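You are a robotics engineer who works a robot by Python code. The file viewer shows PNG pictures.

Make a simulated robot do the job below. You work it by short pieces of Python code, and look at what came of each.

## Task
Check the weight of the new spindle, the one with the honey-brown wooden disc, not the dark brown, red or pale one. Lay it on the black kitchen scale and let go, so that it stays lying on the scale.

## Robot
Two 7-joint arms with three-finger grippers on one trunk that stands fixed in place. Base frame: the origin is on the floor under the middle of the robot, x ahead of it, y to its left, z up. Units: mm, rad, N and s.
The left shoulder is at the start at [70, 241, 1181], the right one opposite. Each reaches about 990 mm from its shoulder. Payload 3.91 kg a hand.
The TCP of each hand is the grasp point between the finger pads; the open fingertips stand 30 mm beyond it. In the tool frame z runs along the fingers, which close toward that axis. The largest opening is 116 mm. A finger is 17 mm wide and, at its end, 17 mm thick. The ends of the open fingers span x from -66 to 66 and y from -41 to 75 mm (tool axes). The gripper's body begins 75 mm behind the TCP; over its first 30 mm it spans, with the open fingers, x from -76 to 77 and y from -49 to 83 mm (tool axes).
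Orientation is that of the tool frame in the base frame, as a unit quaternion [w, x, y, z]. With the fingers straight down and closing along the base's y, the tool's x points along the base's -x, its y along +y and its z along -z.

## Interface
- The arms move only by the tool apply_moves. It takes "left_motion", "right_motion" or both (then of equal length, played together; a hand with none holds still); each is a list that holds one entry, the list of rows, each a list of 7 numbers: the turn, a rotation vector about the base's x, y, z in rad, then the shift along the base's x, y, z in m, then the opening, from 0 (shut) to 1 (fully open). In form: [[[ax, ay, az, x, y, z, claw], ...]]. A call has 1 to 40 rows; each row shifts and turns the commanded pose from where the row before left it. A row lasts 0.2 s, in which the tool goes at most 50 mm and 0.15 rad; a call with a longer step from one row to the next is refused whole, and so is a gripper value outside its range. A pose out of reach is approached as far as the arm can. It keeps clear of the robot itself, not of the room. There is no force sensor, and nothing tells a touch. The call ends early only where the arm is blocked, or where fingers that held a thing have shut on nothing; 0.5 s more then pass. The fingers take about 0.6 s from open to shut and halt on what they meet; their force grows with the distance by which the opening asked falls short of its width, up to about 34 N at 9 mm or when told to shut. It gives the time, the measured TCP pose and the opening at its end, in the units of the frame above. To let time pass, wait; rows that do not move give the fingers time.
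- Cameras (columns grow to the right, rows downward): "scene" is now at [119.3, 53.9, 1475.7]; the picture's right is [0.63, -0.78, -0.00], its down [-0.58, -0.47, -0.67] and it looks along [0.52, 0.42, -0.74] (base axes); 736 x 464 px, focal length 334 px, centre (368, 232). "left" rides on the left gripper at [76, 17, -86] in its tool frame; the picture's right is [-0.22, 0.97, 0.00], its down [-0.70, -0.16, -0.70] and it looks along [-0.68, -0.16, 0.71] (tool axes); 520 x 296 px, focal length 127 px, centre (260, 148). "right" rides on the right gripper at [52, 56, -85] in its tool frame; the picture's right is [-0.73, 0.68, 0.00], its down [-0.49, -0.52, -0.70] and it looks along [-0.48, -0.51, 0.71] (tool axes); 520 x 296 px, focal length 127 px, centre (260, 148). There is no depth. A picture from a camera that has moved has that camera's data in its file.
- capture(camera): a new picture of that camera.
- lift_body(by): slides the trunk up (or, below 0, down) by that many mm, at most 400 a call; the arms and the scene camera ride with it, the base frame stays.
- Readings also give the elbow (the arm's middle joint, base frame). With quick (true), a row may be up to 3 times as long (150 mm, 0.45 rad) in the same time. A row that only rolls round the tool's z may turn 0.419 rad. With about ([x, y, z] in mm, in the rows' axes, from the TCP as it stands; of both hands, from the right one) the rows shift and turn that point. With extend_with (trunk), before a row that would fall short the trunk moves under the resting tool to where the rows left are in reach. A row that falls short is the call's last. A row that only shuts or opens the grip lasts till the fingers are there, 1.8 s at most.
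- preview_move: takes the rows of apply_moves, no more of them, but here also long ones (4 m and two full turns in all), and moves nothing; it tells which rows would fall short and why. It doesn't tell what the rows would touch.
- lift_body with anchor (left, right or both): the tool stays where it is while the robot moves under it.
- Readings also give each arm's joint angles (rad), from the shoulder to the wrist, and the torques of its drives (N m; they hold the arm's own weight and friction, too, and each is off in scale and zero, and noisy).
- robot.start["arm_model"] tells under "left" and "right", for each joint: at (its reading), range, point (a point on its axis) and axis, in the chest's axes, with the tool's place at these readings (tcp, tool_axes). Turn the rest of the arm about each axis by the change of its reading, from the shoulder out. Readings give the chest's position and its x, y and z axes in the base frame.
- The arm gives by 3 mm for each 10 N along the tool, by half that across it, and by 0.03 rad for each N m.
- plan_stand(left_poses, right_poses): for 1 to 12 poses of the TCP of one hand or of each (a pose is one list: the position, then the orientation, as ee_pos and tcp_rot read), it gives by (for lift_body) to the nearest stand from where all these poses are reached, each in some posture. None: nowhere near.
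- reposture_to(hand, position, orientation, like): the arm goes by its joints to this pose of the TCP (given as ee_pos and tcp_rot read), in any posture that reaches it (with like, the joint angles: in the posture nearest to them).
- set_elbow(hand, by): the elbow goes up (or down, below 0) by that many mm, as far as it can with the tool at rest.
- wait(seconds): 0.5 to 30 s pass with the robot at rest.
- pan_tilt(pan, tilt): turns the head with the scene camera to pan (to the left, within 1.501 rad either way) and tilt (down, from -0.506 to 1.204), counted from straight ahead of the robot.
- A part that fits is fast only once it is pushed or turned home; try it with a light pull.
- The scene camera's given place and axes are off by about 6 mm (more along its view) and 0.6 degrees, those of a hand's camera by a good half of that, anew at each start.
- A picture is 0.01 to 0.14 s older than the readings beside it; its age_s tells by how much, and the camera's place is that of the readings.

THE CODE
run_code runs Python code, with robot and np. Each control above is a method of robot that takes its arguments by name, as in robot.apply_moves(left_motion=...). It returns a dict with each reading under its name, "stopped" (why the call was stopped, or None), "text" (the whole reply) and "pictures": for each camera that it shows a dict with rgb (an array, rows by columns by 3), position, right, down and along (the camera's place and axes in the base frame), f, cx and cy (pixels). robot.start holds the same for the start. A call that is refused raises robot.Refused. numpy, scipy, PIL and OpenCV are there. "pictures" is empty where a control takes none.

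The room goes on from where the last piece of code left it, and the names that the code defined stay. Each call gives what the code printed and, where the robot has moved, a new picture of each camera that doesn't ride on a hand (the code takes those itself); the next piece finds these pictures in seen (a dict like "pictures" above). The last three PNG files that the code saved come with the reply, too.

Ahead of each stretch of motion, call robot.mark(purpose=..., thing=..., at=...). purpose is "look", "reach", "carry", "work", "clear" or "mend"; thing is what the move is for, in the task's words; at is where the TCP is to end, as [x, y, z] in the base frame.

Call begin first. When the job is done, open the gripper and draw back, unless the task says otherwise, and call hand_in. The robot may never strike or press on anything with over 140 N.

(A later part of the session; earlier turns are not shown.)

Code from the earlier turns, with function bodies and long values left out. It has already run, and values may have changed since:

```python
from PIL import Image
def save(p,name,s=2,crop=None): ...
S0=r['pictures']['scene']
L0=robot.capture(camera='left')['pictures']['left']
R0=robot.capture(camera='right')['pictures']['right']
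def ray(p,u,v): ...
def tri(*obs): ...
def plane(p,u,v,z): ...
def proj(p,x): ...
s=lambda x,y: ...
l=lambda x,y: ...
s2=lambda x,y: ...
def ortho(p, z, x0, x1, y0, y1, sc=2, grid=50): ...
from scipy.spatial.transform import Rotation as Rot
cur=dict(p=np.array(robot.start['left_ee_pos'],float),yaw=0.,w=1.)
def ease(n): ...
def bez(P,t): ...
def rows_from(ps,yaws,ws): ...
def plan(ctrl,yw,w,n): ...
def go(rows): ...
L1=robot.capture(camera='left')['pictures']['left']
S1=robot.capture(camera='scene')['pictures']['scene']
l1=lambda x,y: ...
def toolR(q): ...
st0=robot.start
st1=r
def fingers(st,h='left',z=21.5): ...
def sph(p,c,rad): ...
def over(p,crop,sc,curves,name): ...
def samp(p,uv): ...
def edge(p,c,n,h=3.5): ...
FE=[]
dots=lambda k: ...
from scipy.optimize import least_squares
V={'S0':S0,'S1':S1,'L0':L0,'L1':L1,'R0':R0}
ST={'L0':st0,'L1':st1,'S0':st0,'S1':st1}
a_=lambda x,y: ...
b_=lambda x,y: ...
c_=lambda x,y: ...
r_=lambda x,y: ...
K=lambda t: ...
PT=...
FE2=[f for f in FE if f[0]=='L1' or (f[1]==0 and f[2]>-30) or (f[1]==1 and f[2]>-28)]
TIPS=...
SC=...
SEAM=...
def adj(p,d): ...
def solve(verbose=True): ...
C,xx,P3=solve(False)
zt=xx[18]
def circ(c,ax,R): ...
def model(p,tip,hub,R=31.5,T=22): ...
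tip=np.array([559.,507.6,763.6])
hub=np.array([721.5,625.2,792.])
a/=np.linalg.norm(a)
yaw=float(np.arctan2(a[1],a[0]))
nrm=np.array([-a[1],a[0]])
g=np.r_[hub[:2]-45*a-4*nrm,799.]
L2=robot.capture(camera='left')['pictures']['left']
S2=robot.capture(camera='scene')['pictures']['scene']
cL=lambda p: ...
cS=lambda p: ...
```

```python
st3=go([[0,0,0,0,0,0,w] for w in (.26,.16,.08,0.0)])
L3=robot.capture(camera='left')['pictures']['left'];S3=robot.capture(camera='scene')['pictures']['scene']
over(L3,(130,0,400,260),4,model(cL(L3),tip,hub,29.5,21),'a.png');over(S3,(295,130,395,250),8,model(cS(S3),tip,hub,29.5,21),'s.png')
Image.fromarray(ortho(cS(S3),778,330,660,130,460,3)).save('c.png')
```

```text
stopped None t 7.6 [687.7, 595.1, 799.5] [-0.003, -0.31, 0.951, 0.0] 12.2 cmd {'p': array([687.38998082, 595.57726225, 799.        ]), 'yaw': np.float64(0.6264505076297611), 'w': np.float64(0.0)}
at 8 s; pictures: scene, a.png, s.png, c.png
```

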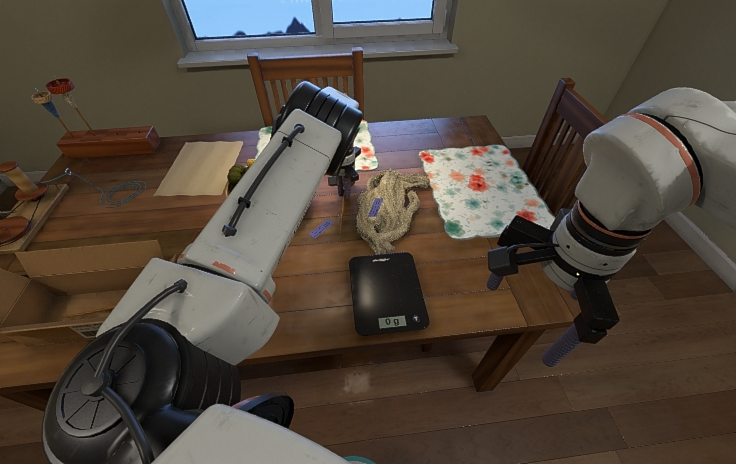

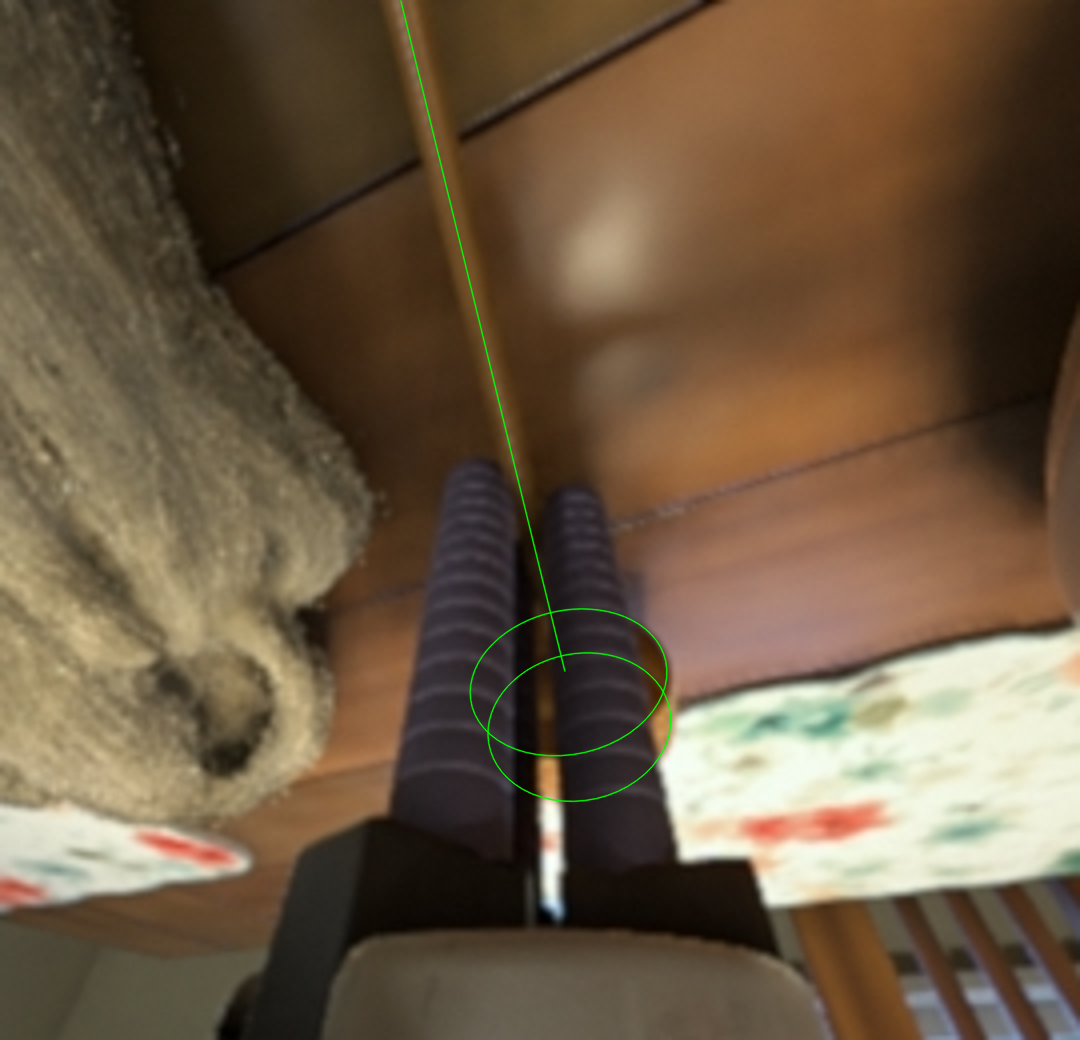

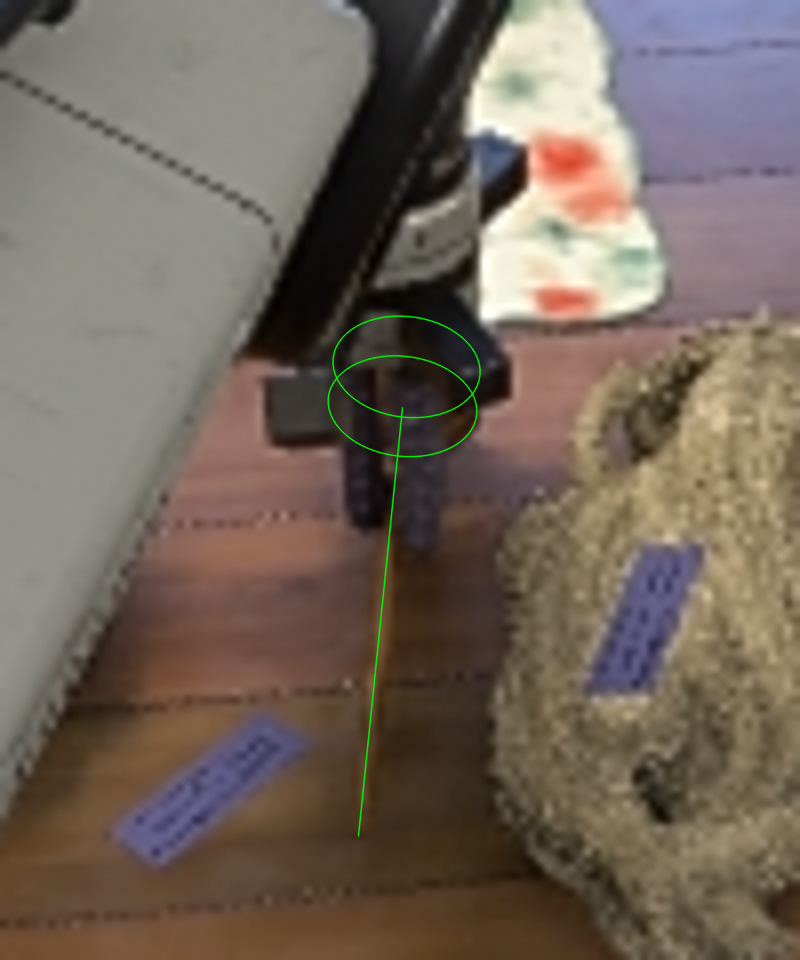

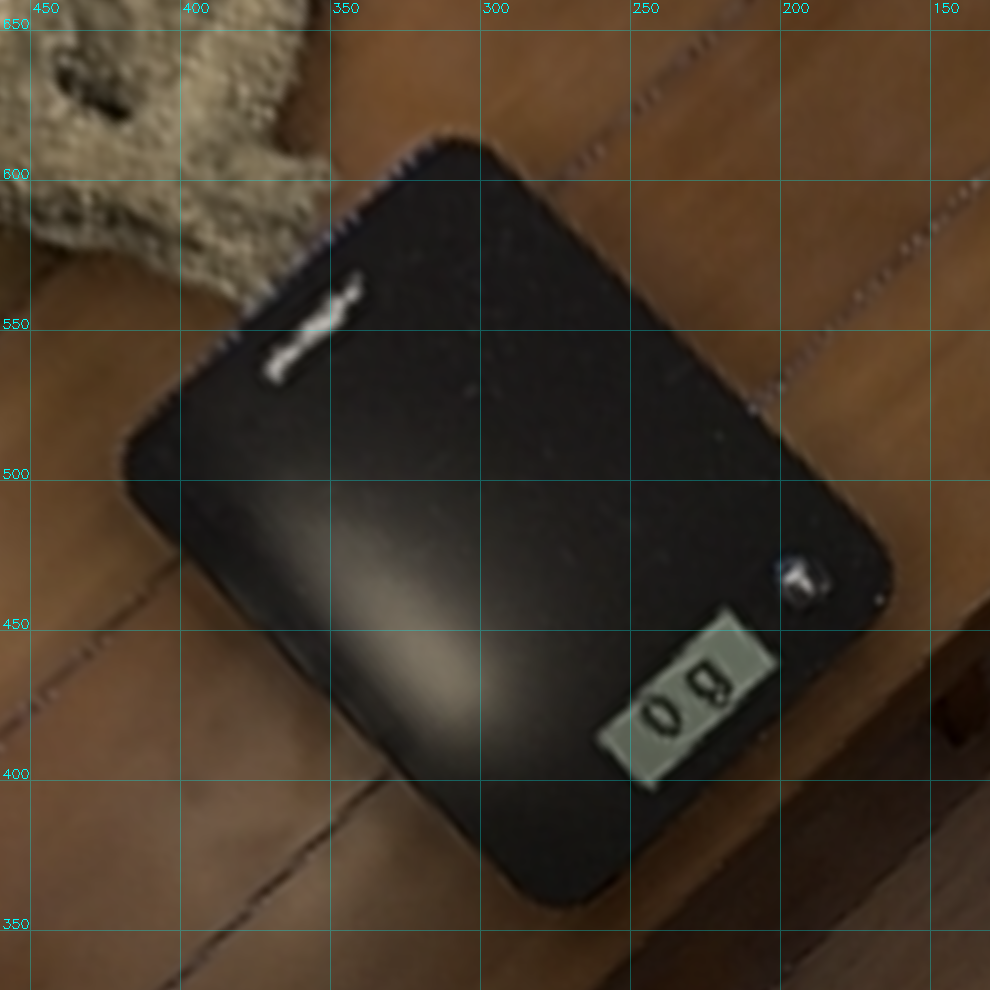

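```python
yaw2=np.radians(11);a2=np.array([np.cos(yaw2),np.sin(yaw2)]);n2=np.array([-a2[1],a2[0]])
pl=np.r_[np.array([372,274.])+155.6*a2-4*n2,815.]
ctrl=[cur['p'],[g[0],g[1],890],[g[0],g[1],960],[pl[0],pl[1],960],[pl[0],pl[1],900],[pl[0],pl[1],835]]
D=np.array([bez(ctrl,t) for t in np.linspace(0,1,400)]);sl=np.r_[0,np.cumsum(np.linalg.norm(np.diff(D,axis=0),axis=1))]
n=20;ps=np.stack([np.interp(ease(n)*sl[-1],sl,D[:,k]) for k in range(3)],1)
fr=np.linalg.norm(ps[:,:2]-ps[0,:2],axis=1);fr/=fr[-1]
rows=rows_from(ps,cur['yaw']+(yaw2-cur['yaw'])*fr,np.zeros(n+1))
print(ps.round());pv=robot.preview_move(left_motion=[rows])['text'];print(pv)
if 'every row' in pv:
    robot.mark(purpose='carry',thing='new spindle onto the black kitchen scale',at=pl.round(1).tolist())
    st4=go(rows)
    L4=robot.capture(camera='left')['pictures']['left'];S4=robot.capture(camera='scene')['pictures']['scene'];R4=robot.capture(camera='right')['pictures']['right']
    def held(st,X): return np.array(st['left_ee_pos'])+toolR(st['left_tcp_rot'])@toolR(st3['left_tcp_rot']).T@(X-np.array(st3['left_ee_pos']))
    over(L4,(60,0,460,260),3,model(cL(L4),held(st4,tip),held(st4,hub),29.5,21),'a.png');over(S4,(330,220,450,350),8,model(cS(S4),held(st4,tip),held(st4,hub),29.5,21),'s.png');save(R4,'r.png',5,(280,0,520,130))
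```

```text
[[687. 596. 799.]
 [687. 596. 802.]
 [687. 596. 812.]
 [687. 595. 827.]
 [685. 592. 847.]
 [681. 584. 870.]
 [672. 568. 891.]
 [660. 545. 907.]
 [645. 518. 919.]
 [629. 489. 926.]
 [612. 458. 930.]
 [596. 428. 931.]
 [579. 398. 928.]
 [564. 370. 923.]
 [550. 344. 913.]
 [538. 323. 900.]
 [530. 308. 882.]
 [527. 302. 863.]
 [526. 300. 848.]
 [526. 300. 838.]
 [526. 300. 835.]]
every row is in reach
stopped None t 12.5 [525.5, 298.5, 837.4] [-0.001, -0.097, 0.995, -0.001] 12.2 cmd {'p': array([525.50442573, 299.76337095, 835.        ]), 'yaw': np.float64(0.19198621771937624), 'w': np.float64(0.0)}
at 13 s; pictures: scene, a.png, s.png, r.png
```

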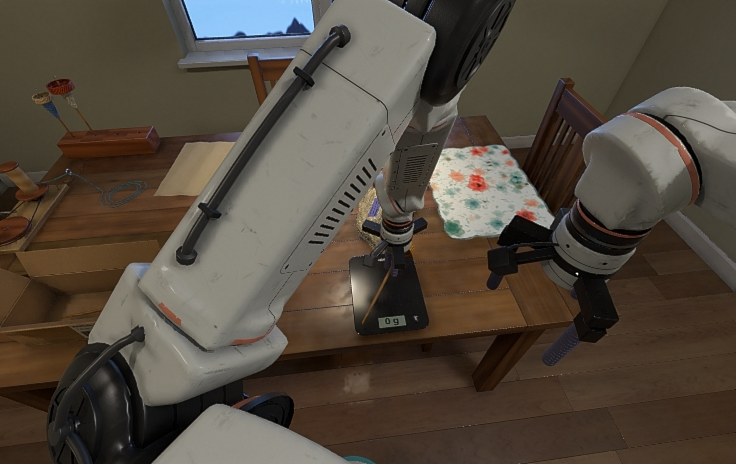

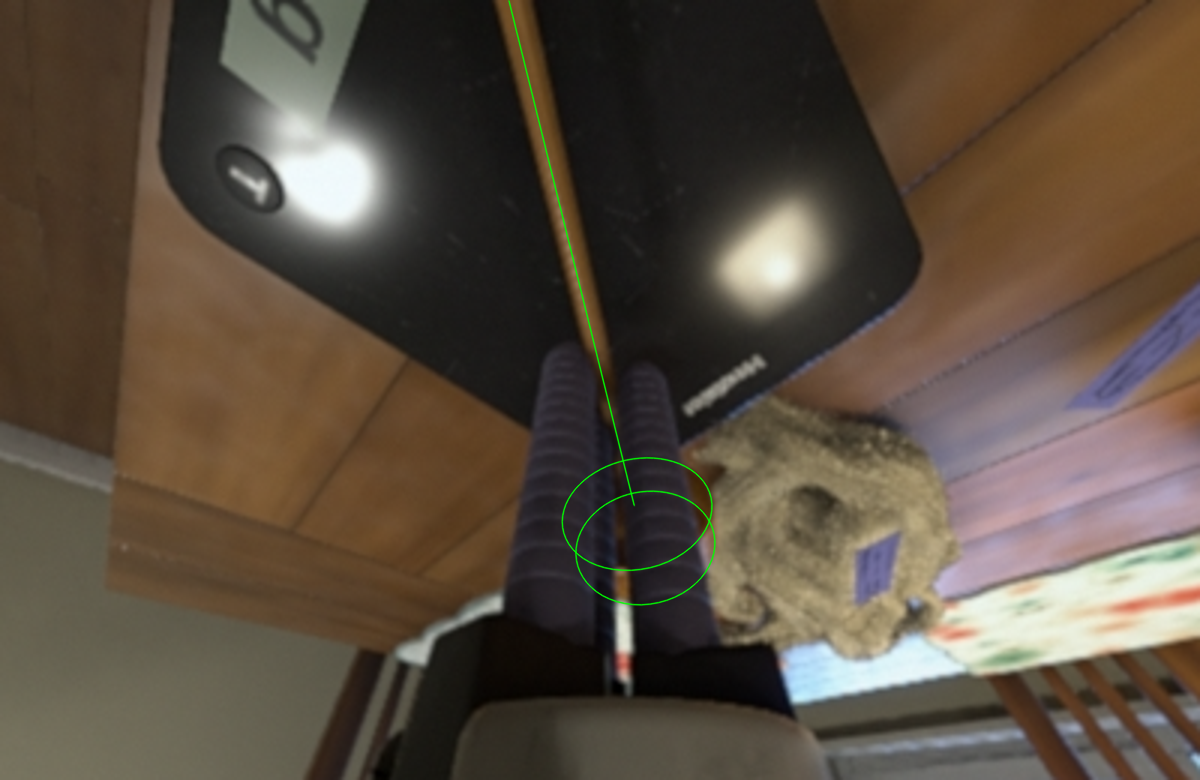

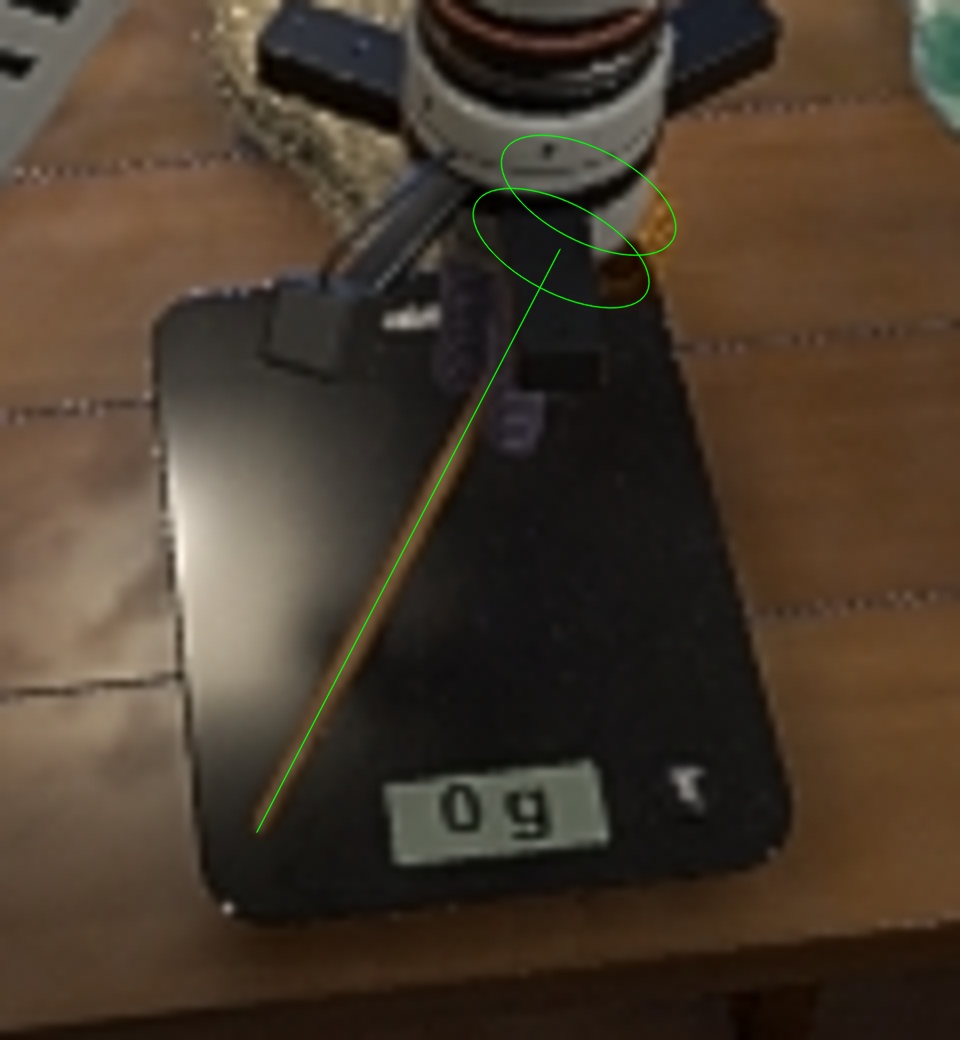

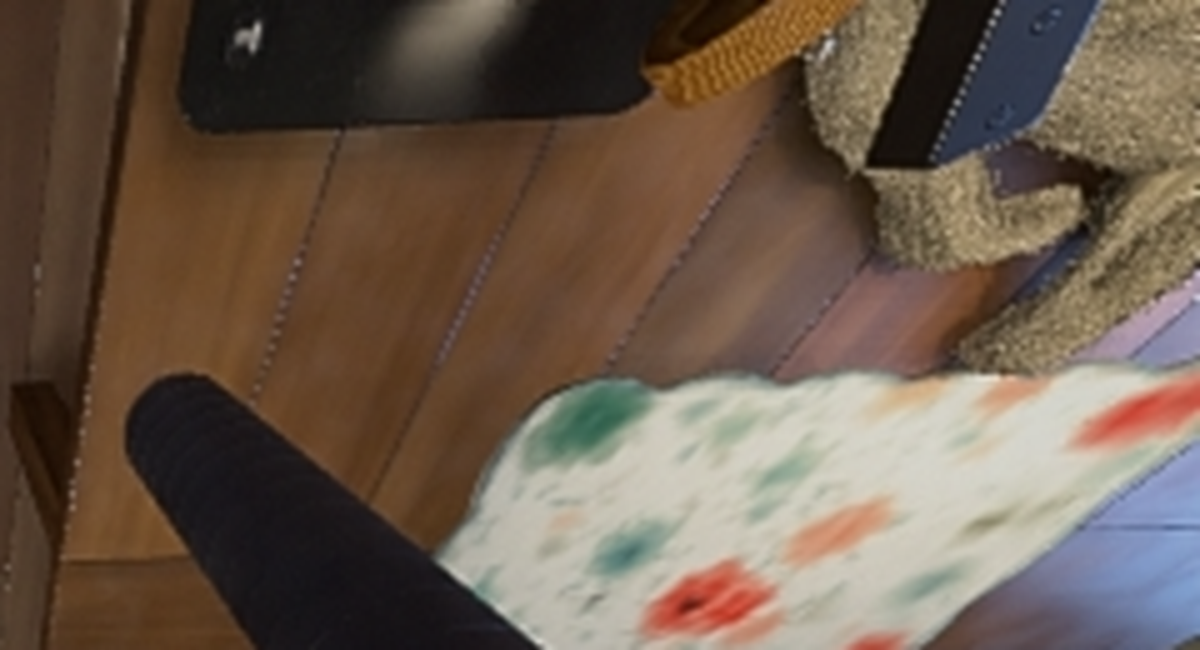

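```python
V['L4']=L4;V['S4']=S4;V['L2']=L2
d_=lambda x,y:('L4',np.array([60+x/3,y/3]));e_=lambda x,y:('S4',np.array([330+x/8,220+y/8]));f_=lambda x,y:('L2',np.array([130+x/4,y/4]))
PT['btn'][2].append(d_(250,179));PT['logo'][2].append(d_(724,386));PT['lab2'][2].append(d_(1064,409));PT['lab1'][2].append(d_(1118,406))
PT['d3']=(None,.5,[d_(219,62),K(s2(604,771)),e_(610,843)])
PT['d2']=(None,.7,[d_(325,138),K(s2(586,681)),e_(594,761)])
PT['ylab1'][2].append(d_(888,592));PT['ylab2'][2].append(d_(857,607))
SEAM[0]+=[f_(215,272),f_(712,0),f_(465,134)];SEAM[1]+=[f_(685,503),f_(1040,396)]
C,xx2,P3=solve(True)
cL=lambda p:adj(p,xx2[6:12]);cS=lambda p:adj(p,xx2[0:6])
zs=np.mean([P3[k][2] for k in ('btn','logo','d3')]);print(zs,zs-xx2[18],held(st4,tip),held(st4,hub))
Image.fromarray(np.hstack([ortho(C[k],zs,340,640,140,440,2.4) for k in ('S0','L4')])).save('c.png')
```

```text
tip [560.8 507.2 761.7] [[0.1, 0.2], [0.3, -0.0]]
hub [721.4 625.  795.2] [[0.1, -0.1], [-0.2, -0.2], [0.1, 0.0]]
lab1 [586.2 580.6 759.5] [[-0.6, 0.1], [0.0, -0.9], [-0.1, 0.0], [0.0, 0.3]]
lab2 [587.1 552.9 759.3] [[0.4, 0.0], [-0.1, -0.8], [0.1, 0.2]]
lab3 [507.9 579.9 759.5] [[-0.3, -0.0], [-0.2, 0.3]]
lab4 [506.7 554.5 759.6] [[0.0, 0.2], [0.1, 0.1]]
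ylab1 [704.1 491.3 805.3] [[0.3, 0.3], [-0.3, 0.3], [0.8, -1.0]]
ylab2 [712.3 469.  813.2] [[0.3, 0.0], [-0.1, 0.1], [0.2, -0.2]]
redc [993.3 290.9 761.9] [[-0.5, 0.5], [0.2, 0.5], [-2.3, 0.1]]
peach [993.8 366.9 761.4] [[0.3, 0.6], [-0.3, 0.5], [0.4, -0.3]]
teal [904.8 266.9 761.7] [[-0.0, 0.6], [0.0, -0.1], [0.1, 0.4], [0.2, -0.1]]
green [779.6 263.8 761.6] [[0.1, 0.5], [0.9, 0.4], [-0.0, -0.1]]
red2 [1022.2  502.6  761.6] [[0.2, 0.1], [-0.3, -0.2], [0.3, 0.1]]
red3 [1221.7  296.2  761.7] [[0.3, 0.2], [0.3, -0.3]]
green2 [1016.1  826.1  761.5] [[0.2, 0.6], [0.0, 0.1], [0.2, 0.5]]
teal2 [708.9 986.2 761.6] [[-0.0, -0.4], [-0.1, 0.1]]
dots [857.4 736.3 761.6] [[0.1, 0.3], [0.5, 0.2], [-0.1, -0.0]]
peach2 [804.2 689.1 761.6] [[0.4, 0.0], [0.4, -0.2], [0.0, -0.1]]
red4 [844.  639.  761.7] [[0.4, 0.2], [0.6, -0.3]]
logo [551.  355.9 776.8] [[-0.1, -0.1], [0.3, 0.3], [-0.1, -0.2]]
btn [466.2 191.9 776.7] [[0.2, 0.5], [0.3, -0.3], [-0.1, 0.2]]
corner [1419.4  467.1  759.5] [[-0.2, -0.2], [-0.5, 0.2]]
d3 [440.4 200.6 775.5] [[0.0, -0.1], [-0.0, -0.1], [0.3, -0.0]]
d2 [457.5 219.2 774. ] [[-0.1, 0.3], [-0.7, 0.1], [-0.3, 0.4]]
S0 left [-0.3  1.5]
S0 left [-0.2  1.6]
S1 left [-0.2 -0.3]
S1 left [-0.6 -0.7]
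S0 right [ 0.1 -0.3]
S0 right [ 0.1 -0.9]
[  1.4247  -4.3675  -1.0338  -0.0093   0.0012   0.0123   1.3127  -3.9109
  -0.0864  -0.0003   0.0016   0.004    0.3191  -1.6887  -7.4576   0.005
  -0.0021   0.0009 759.5516   8.1977   0.0818   0.0853  22.1899   7.6829
   0.7758 833.3391 930.2082] sd zt 1.1491141306739645 cost 357.89349503381845 358
776.358783903731 16.807217590822802 [372.04144086 273.41049114 800.93443853] [568.87869124 311.4944618  830.04247942]
at 13 s; pictures: c.png
```

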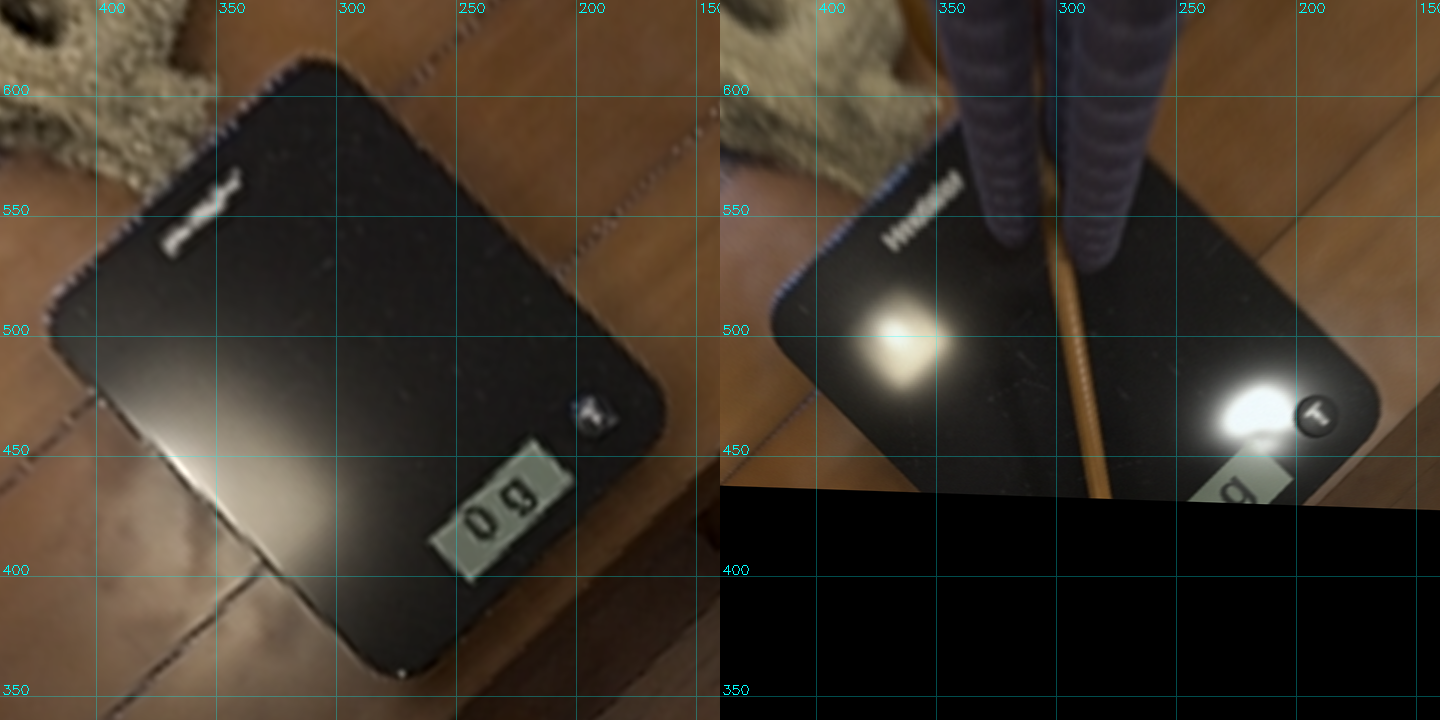

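```python
pl=np.array([527.,300.8,814.5])
robot.mark(purpose='carry',thing='new spindle onto the black kitchen scale',at=pl.tolist())
st5=go(plan([pl+[0,0,3],pl],yaw2,0,5))
def look(st):
    L=robot.capture(camera='left')['pictures']['left'];S=robot.capture(camera='scene')['pictures']['scene']
    save(L,'a.png',3,(60,0,460,260));save(S,'s.png',8,(330,220,450,350));return L,S
L5,S5=look(st5);print(st4['left_joint torques'],st5['left_joint torques'])
```

```text
stopped None t 13.6 [526.6, 300.0, 817.9] [-0.001, -0.097, 0.995, 0.0] 12.2 cmd {'p': array([527. , 300.8, 814.5]), 'yaw': np.float64(0.19198621771937624), 'w': np.float64(0.0)}
[21.51, 0.82, -3.67, -3.71, 0.12, -0.06, -0.01] [20.61, 0.31, -2.4, -3.27, 0.29, -0.22, -0.02]
at 14 s; pictures: scene, a.png, s.png
```

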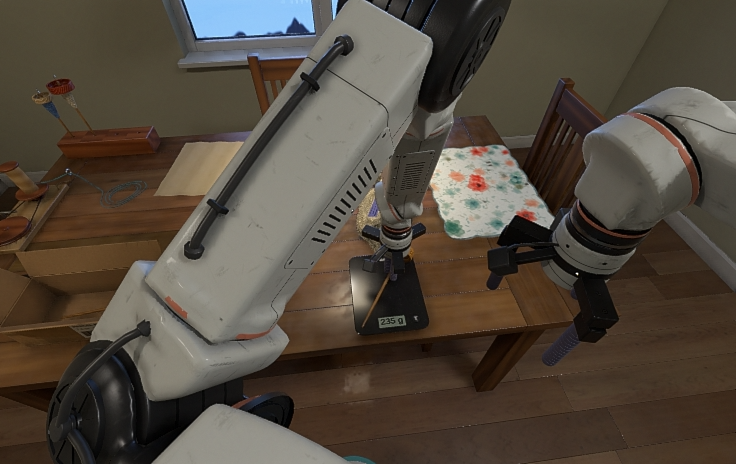

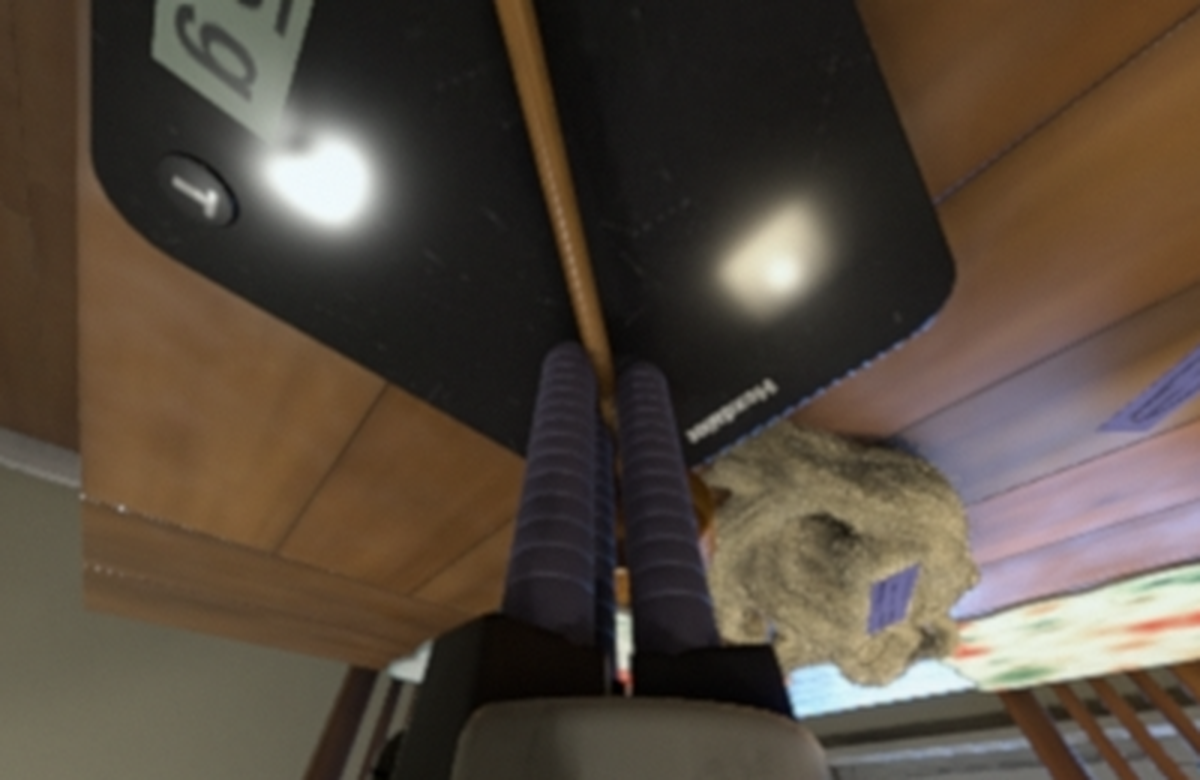

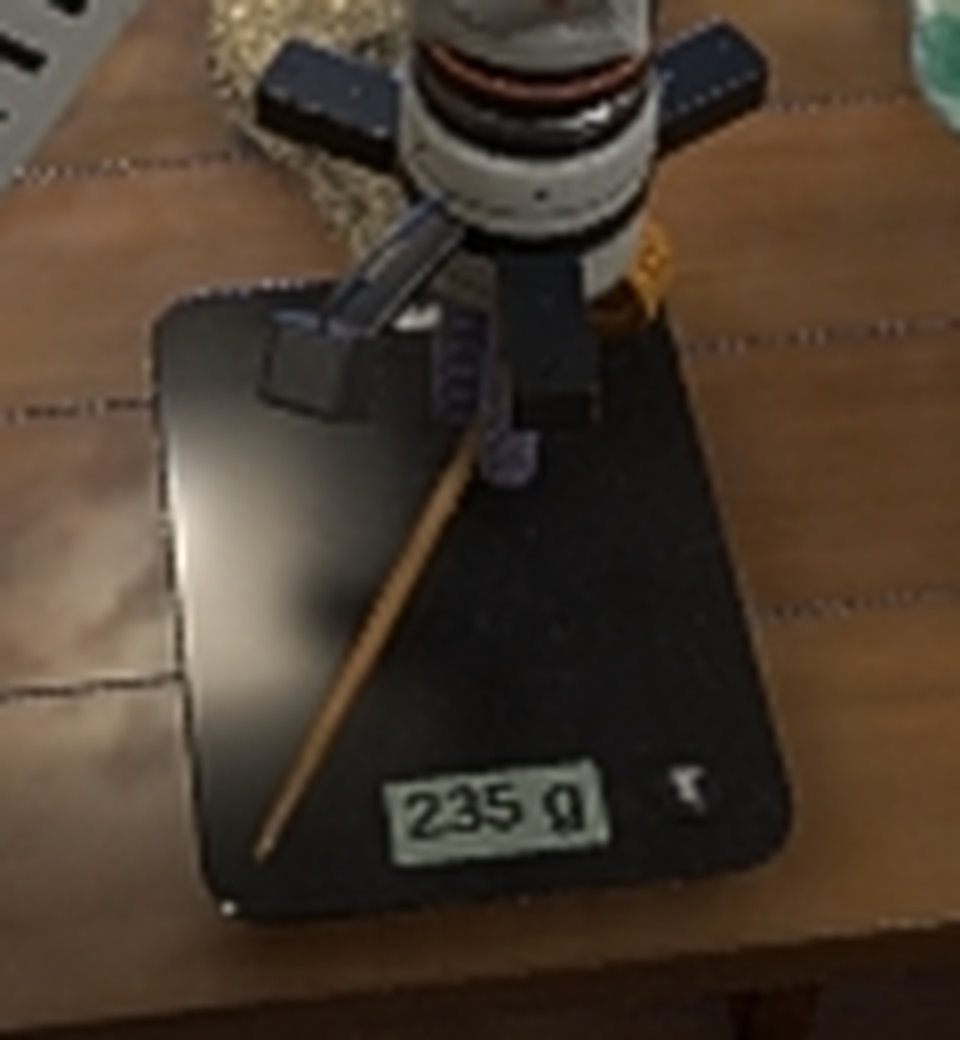

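```python
robot.mark(purpose='clear',thing='new spindle on the scale',at=pl.tolist())
st6=go([[0,0,0,0,0,0,w] for w in (.105,.135,.165,.21,.28,.35)])
L6,S6=look(st6)
import time;time.sleep(1.0)
L7,S7=look(st6)
Image.fromarray(np.hstack([L6['rgb'][:230,180:340],L7['rgb'][:230,180:340]]).astype(np.uint8)).resize((1280,920),Image.LANCZOS).save('a.png')
```

```text
stopped None t 16.1 [526.9, 298.3, 817.0] [0.001, -0.098, 0.995, 0.004] 40.9 cmd {'p': array([527. , 300.8, 814.5]), 'yaw': np.float64(0.19198621771937624), 'w': np.float64(0.35)}
at 16 s; pictures: scene, s.png, a.png
```

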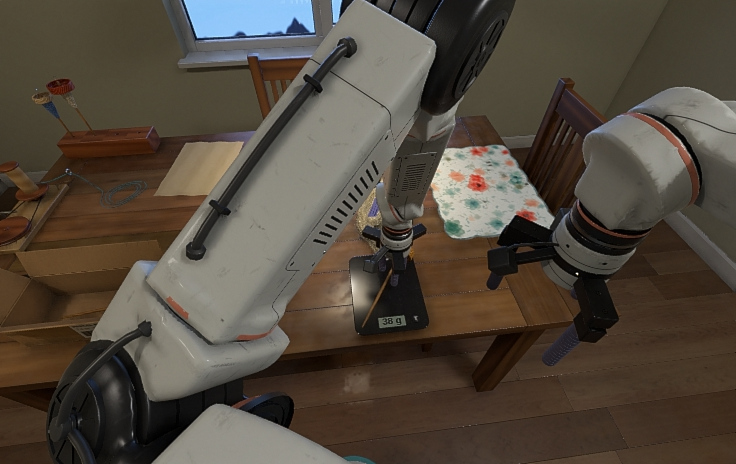

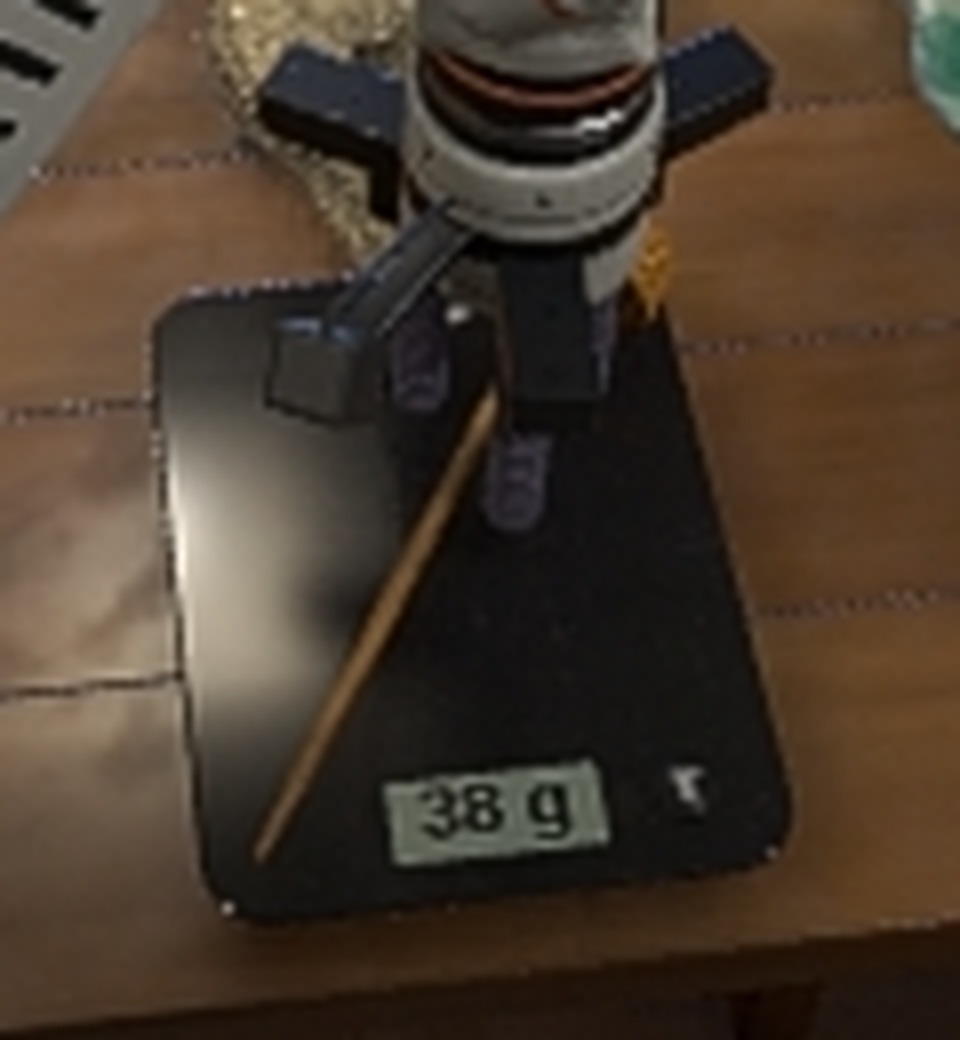

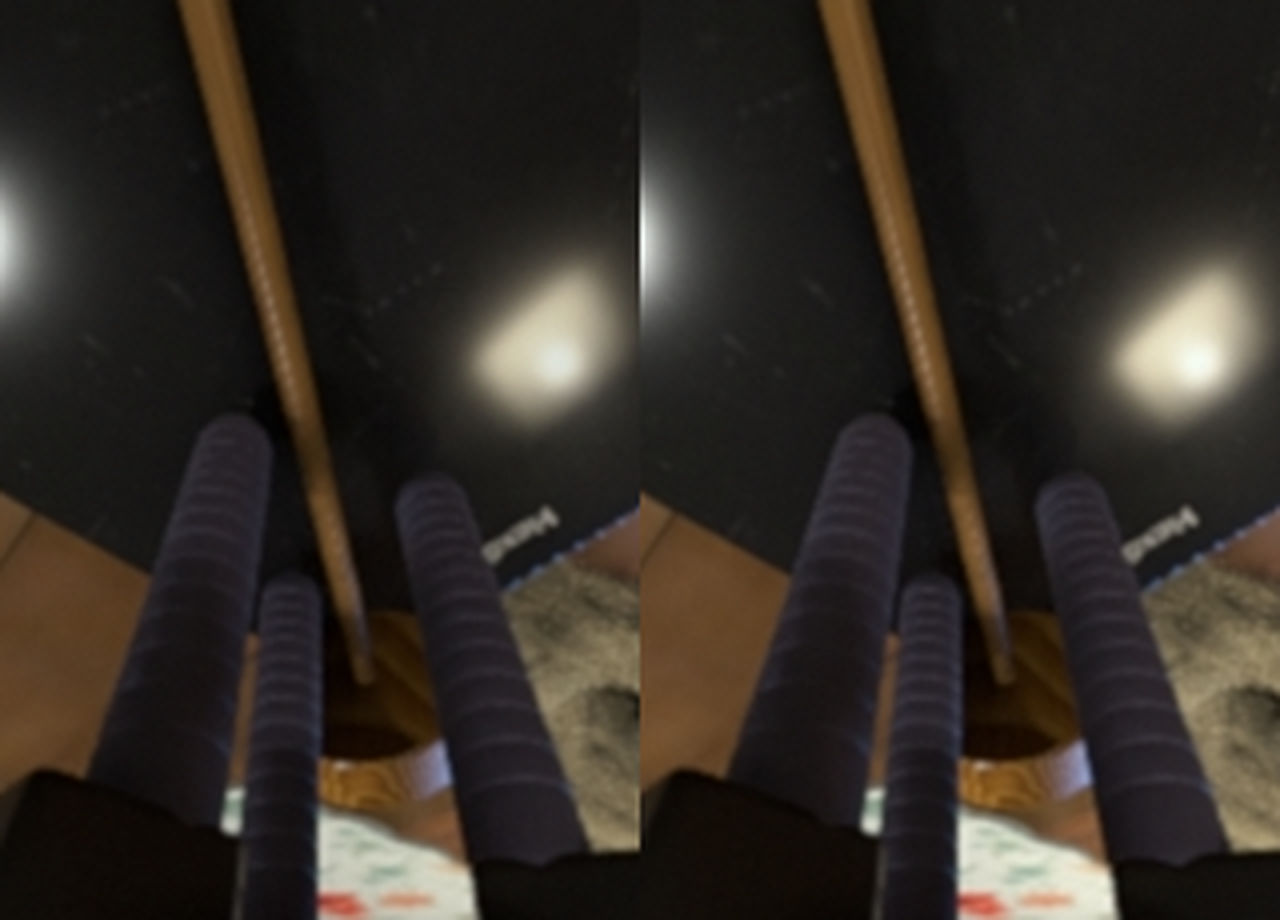

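```python
end=np.array([500,380,1010.]);n=11
ps=np.array([bez([cur['p'],cur['p']+[-1,0,70],cur['p']+[-2,0,130],cur['p']+[-4,0,180],end],t) for t in ease(n)])
ws=0.35+0.65*np.clip((ps[:,2]-885)/110,0,1)
rows=rows_from(ps,np.full(n+1,cur['yaw']),ws);print(ps.round(),ws.round(2))
pv=robot.preview_move(left_motion=[rows])['text'];print(pv)
if 'every row' in pv:
    robot.mark(purpose='clear',thing='new spindle on the scale',at=end.tolist())
    st8=go(rows);robot.wait(seconds=1.5);L8,S8=look(st8)
```

```text
[[ 527.  301.  814.]
 [ 527.  301.  821.]
 [ 527.  301.  838.]
 [ 526.  301.  864.]
 [ 526.  301.  893.]
 [ 524.  304.  923.]
 [ 522.  309.  952.]
 [ 518.  320.  975.]
 [ 513.  336.  992.]
 [ 507.  356. 1003.]
 [ 502.  373. 1008.]
 [ 500.  380. 1010.]] [0.35 0.35 0.35 0.35 0.4  0.58 0.74 0.88 0.98 1.   1.   1.  ]
every row is in reach
stopped None t 18.8 [500.9, 379.7, 1010.3] [0.0, -0.096, 0.995, 0.0] 113.6 cmd {'p': array([ 500.,  380., 1010.]), 'yaw': np.float64(0.19198621771937624), 'w': np.float64(1.0)}
at 20 s; pictures: scene, a.png, s.png
```

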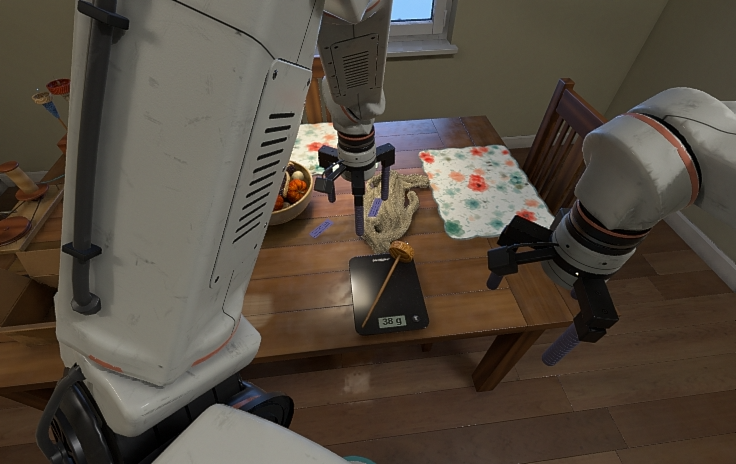

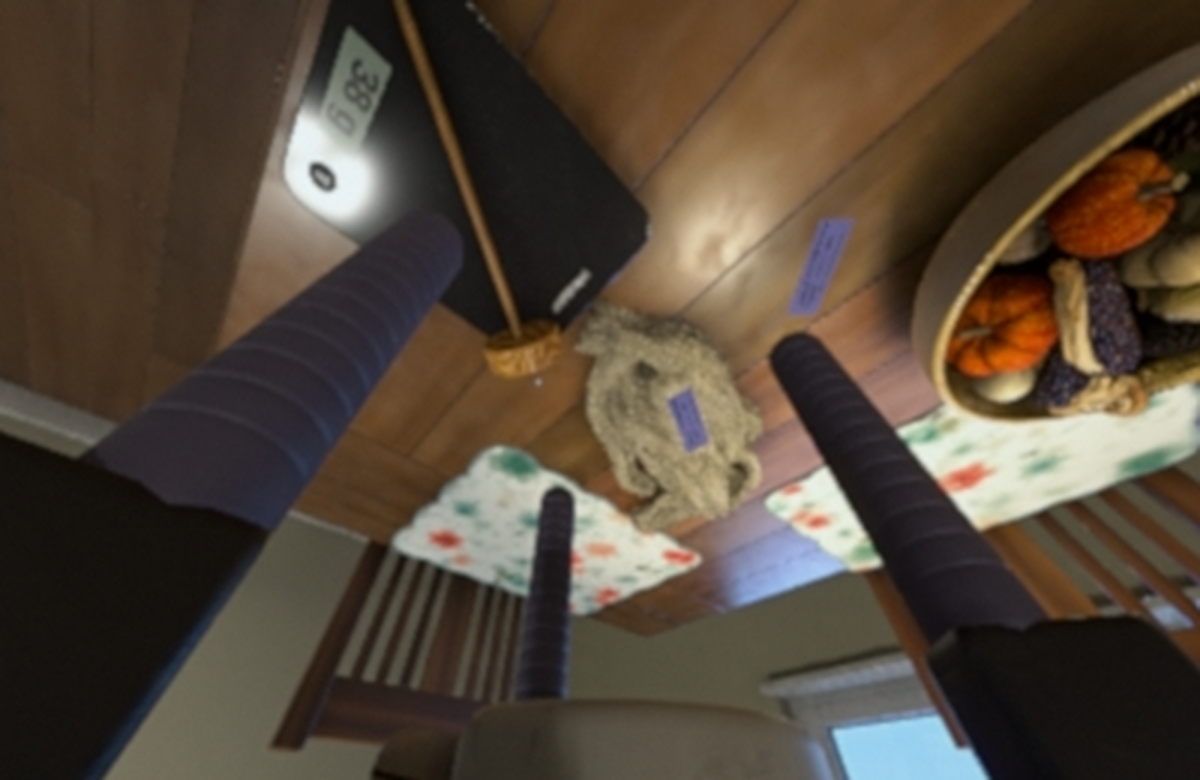

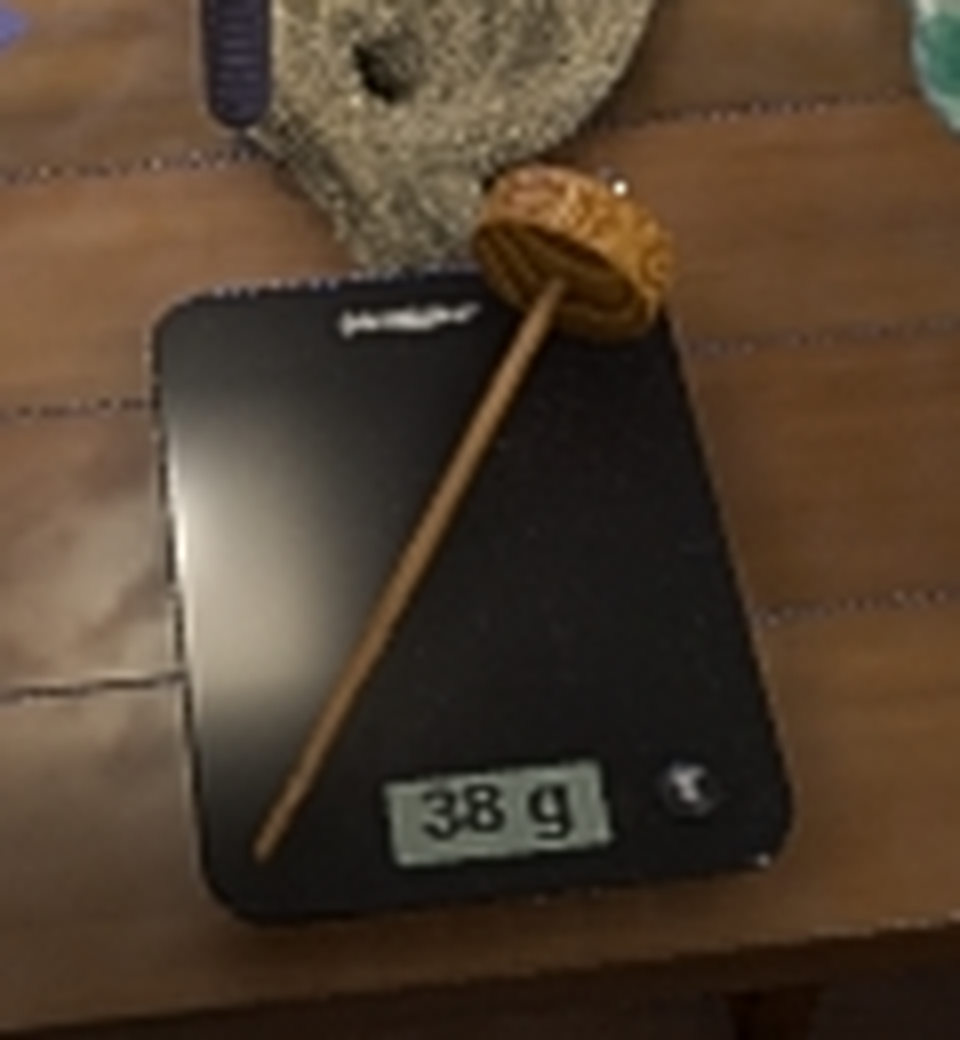

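Request:
hand_in()

```text
Handed in.
```

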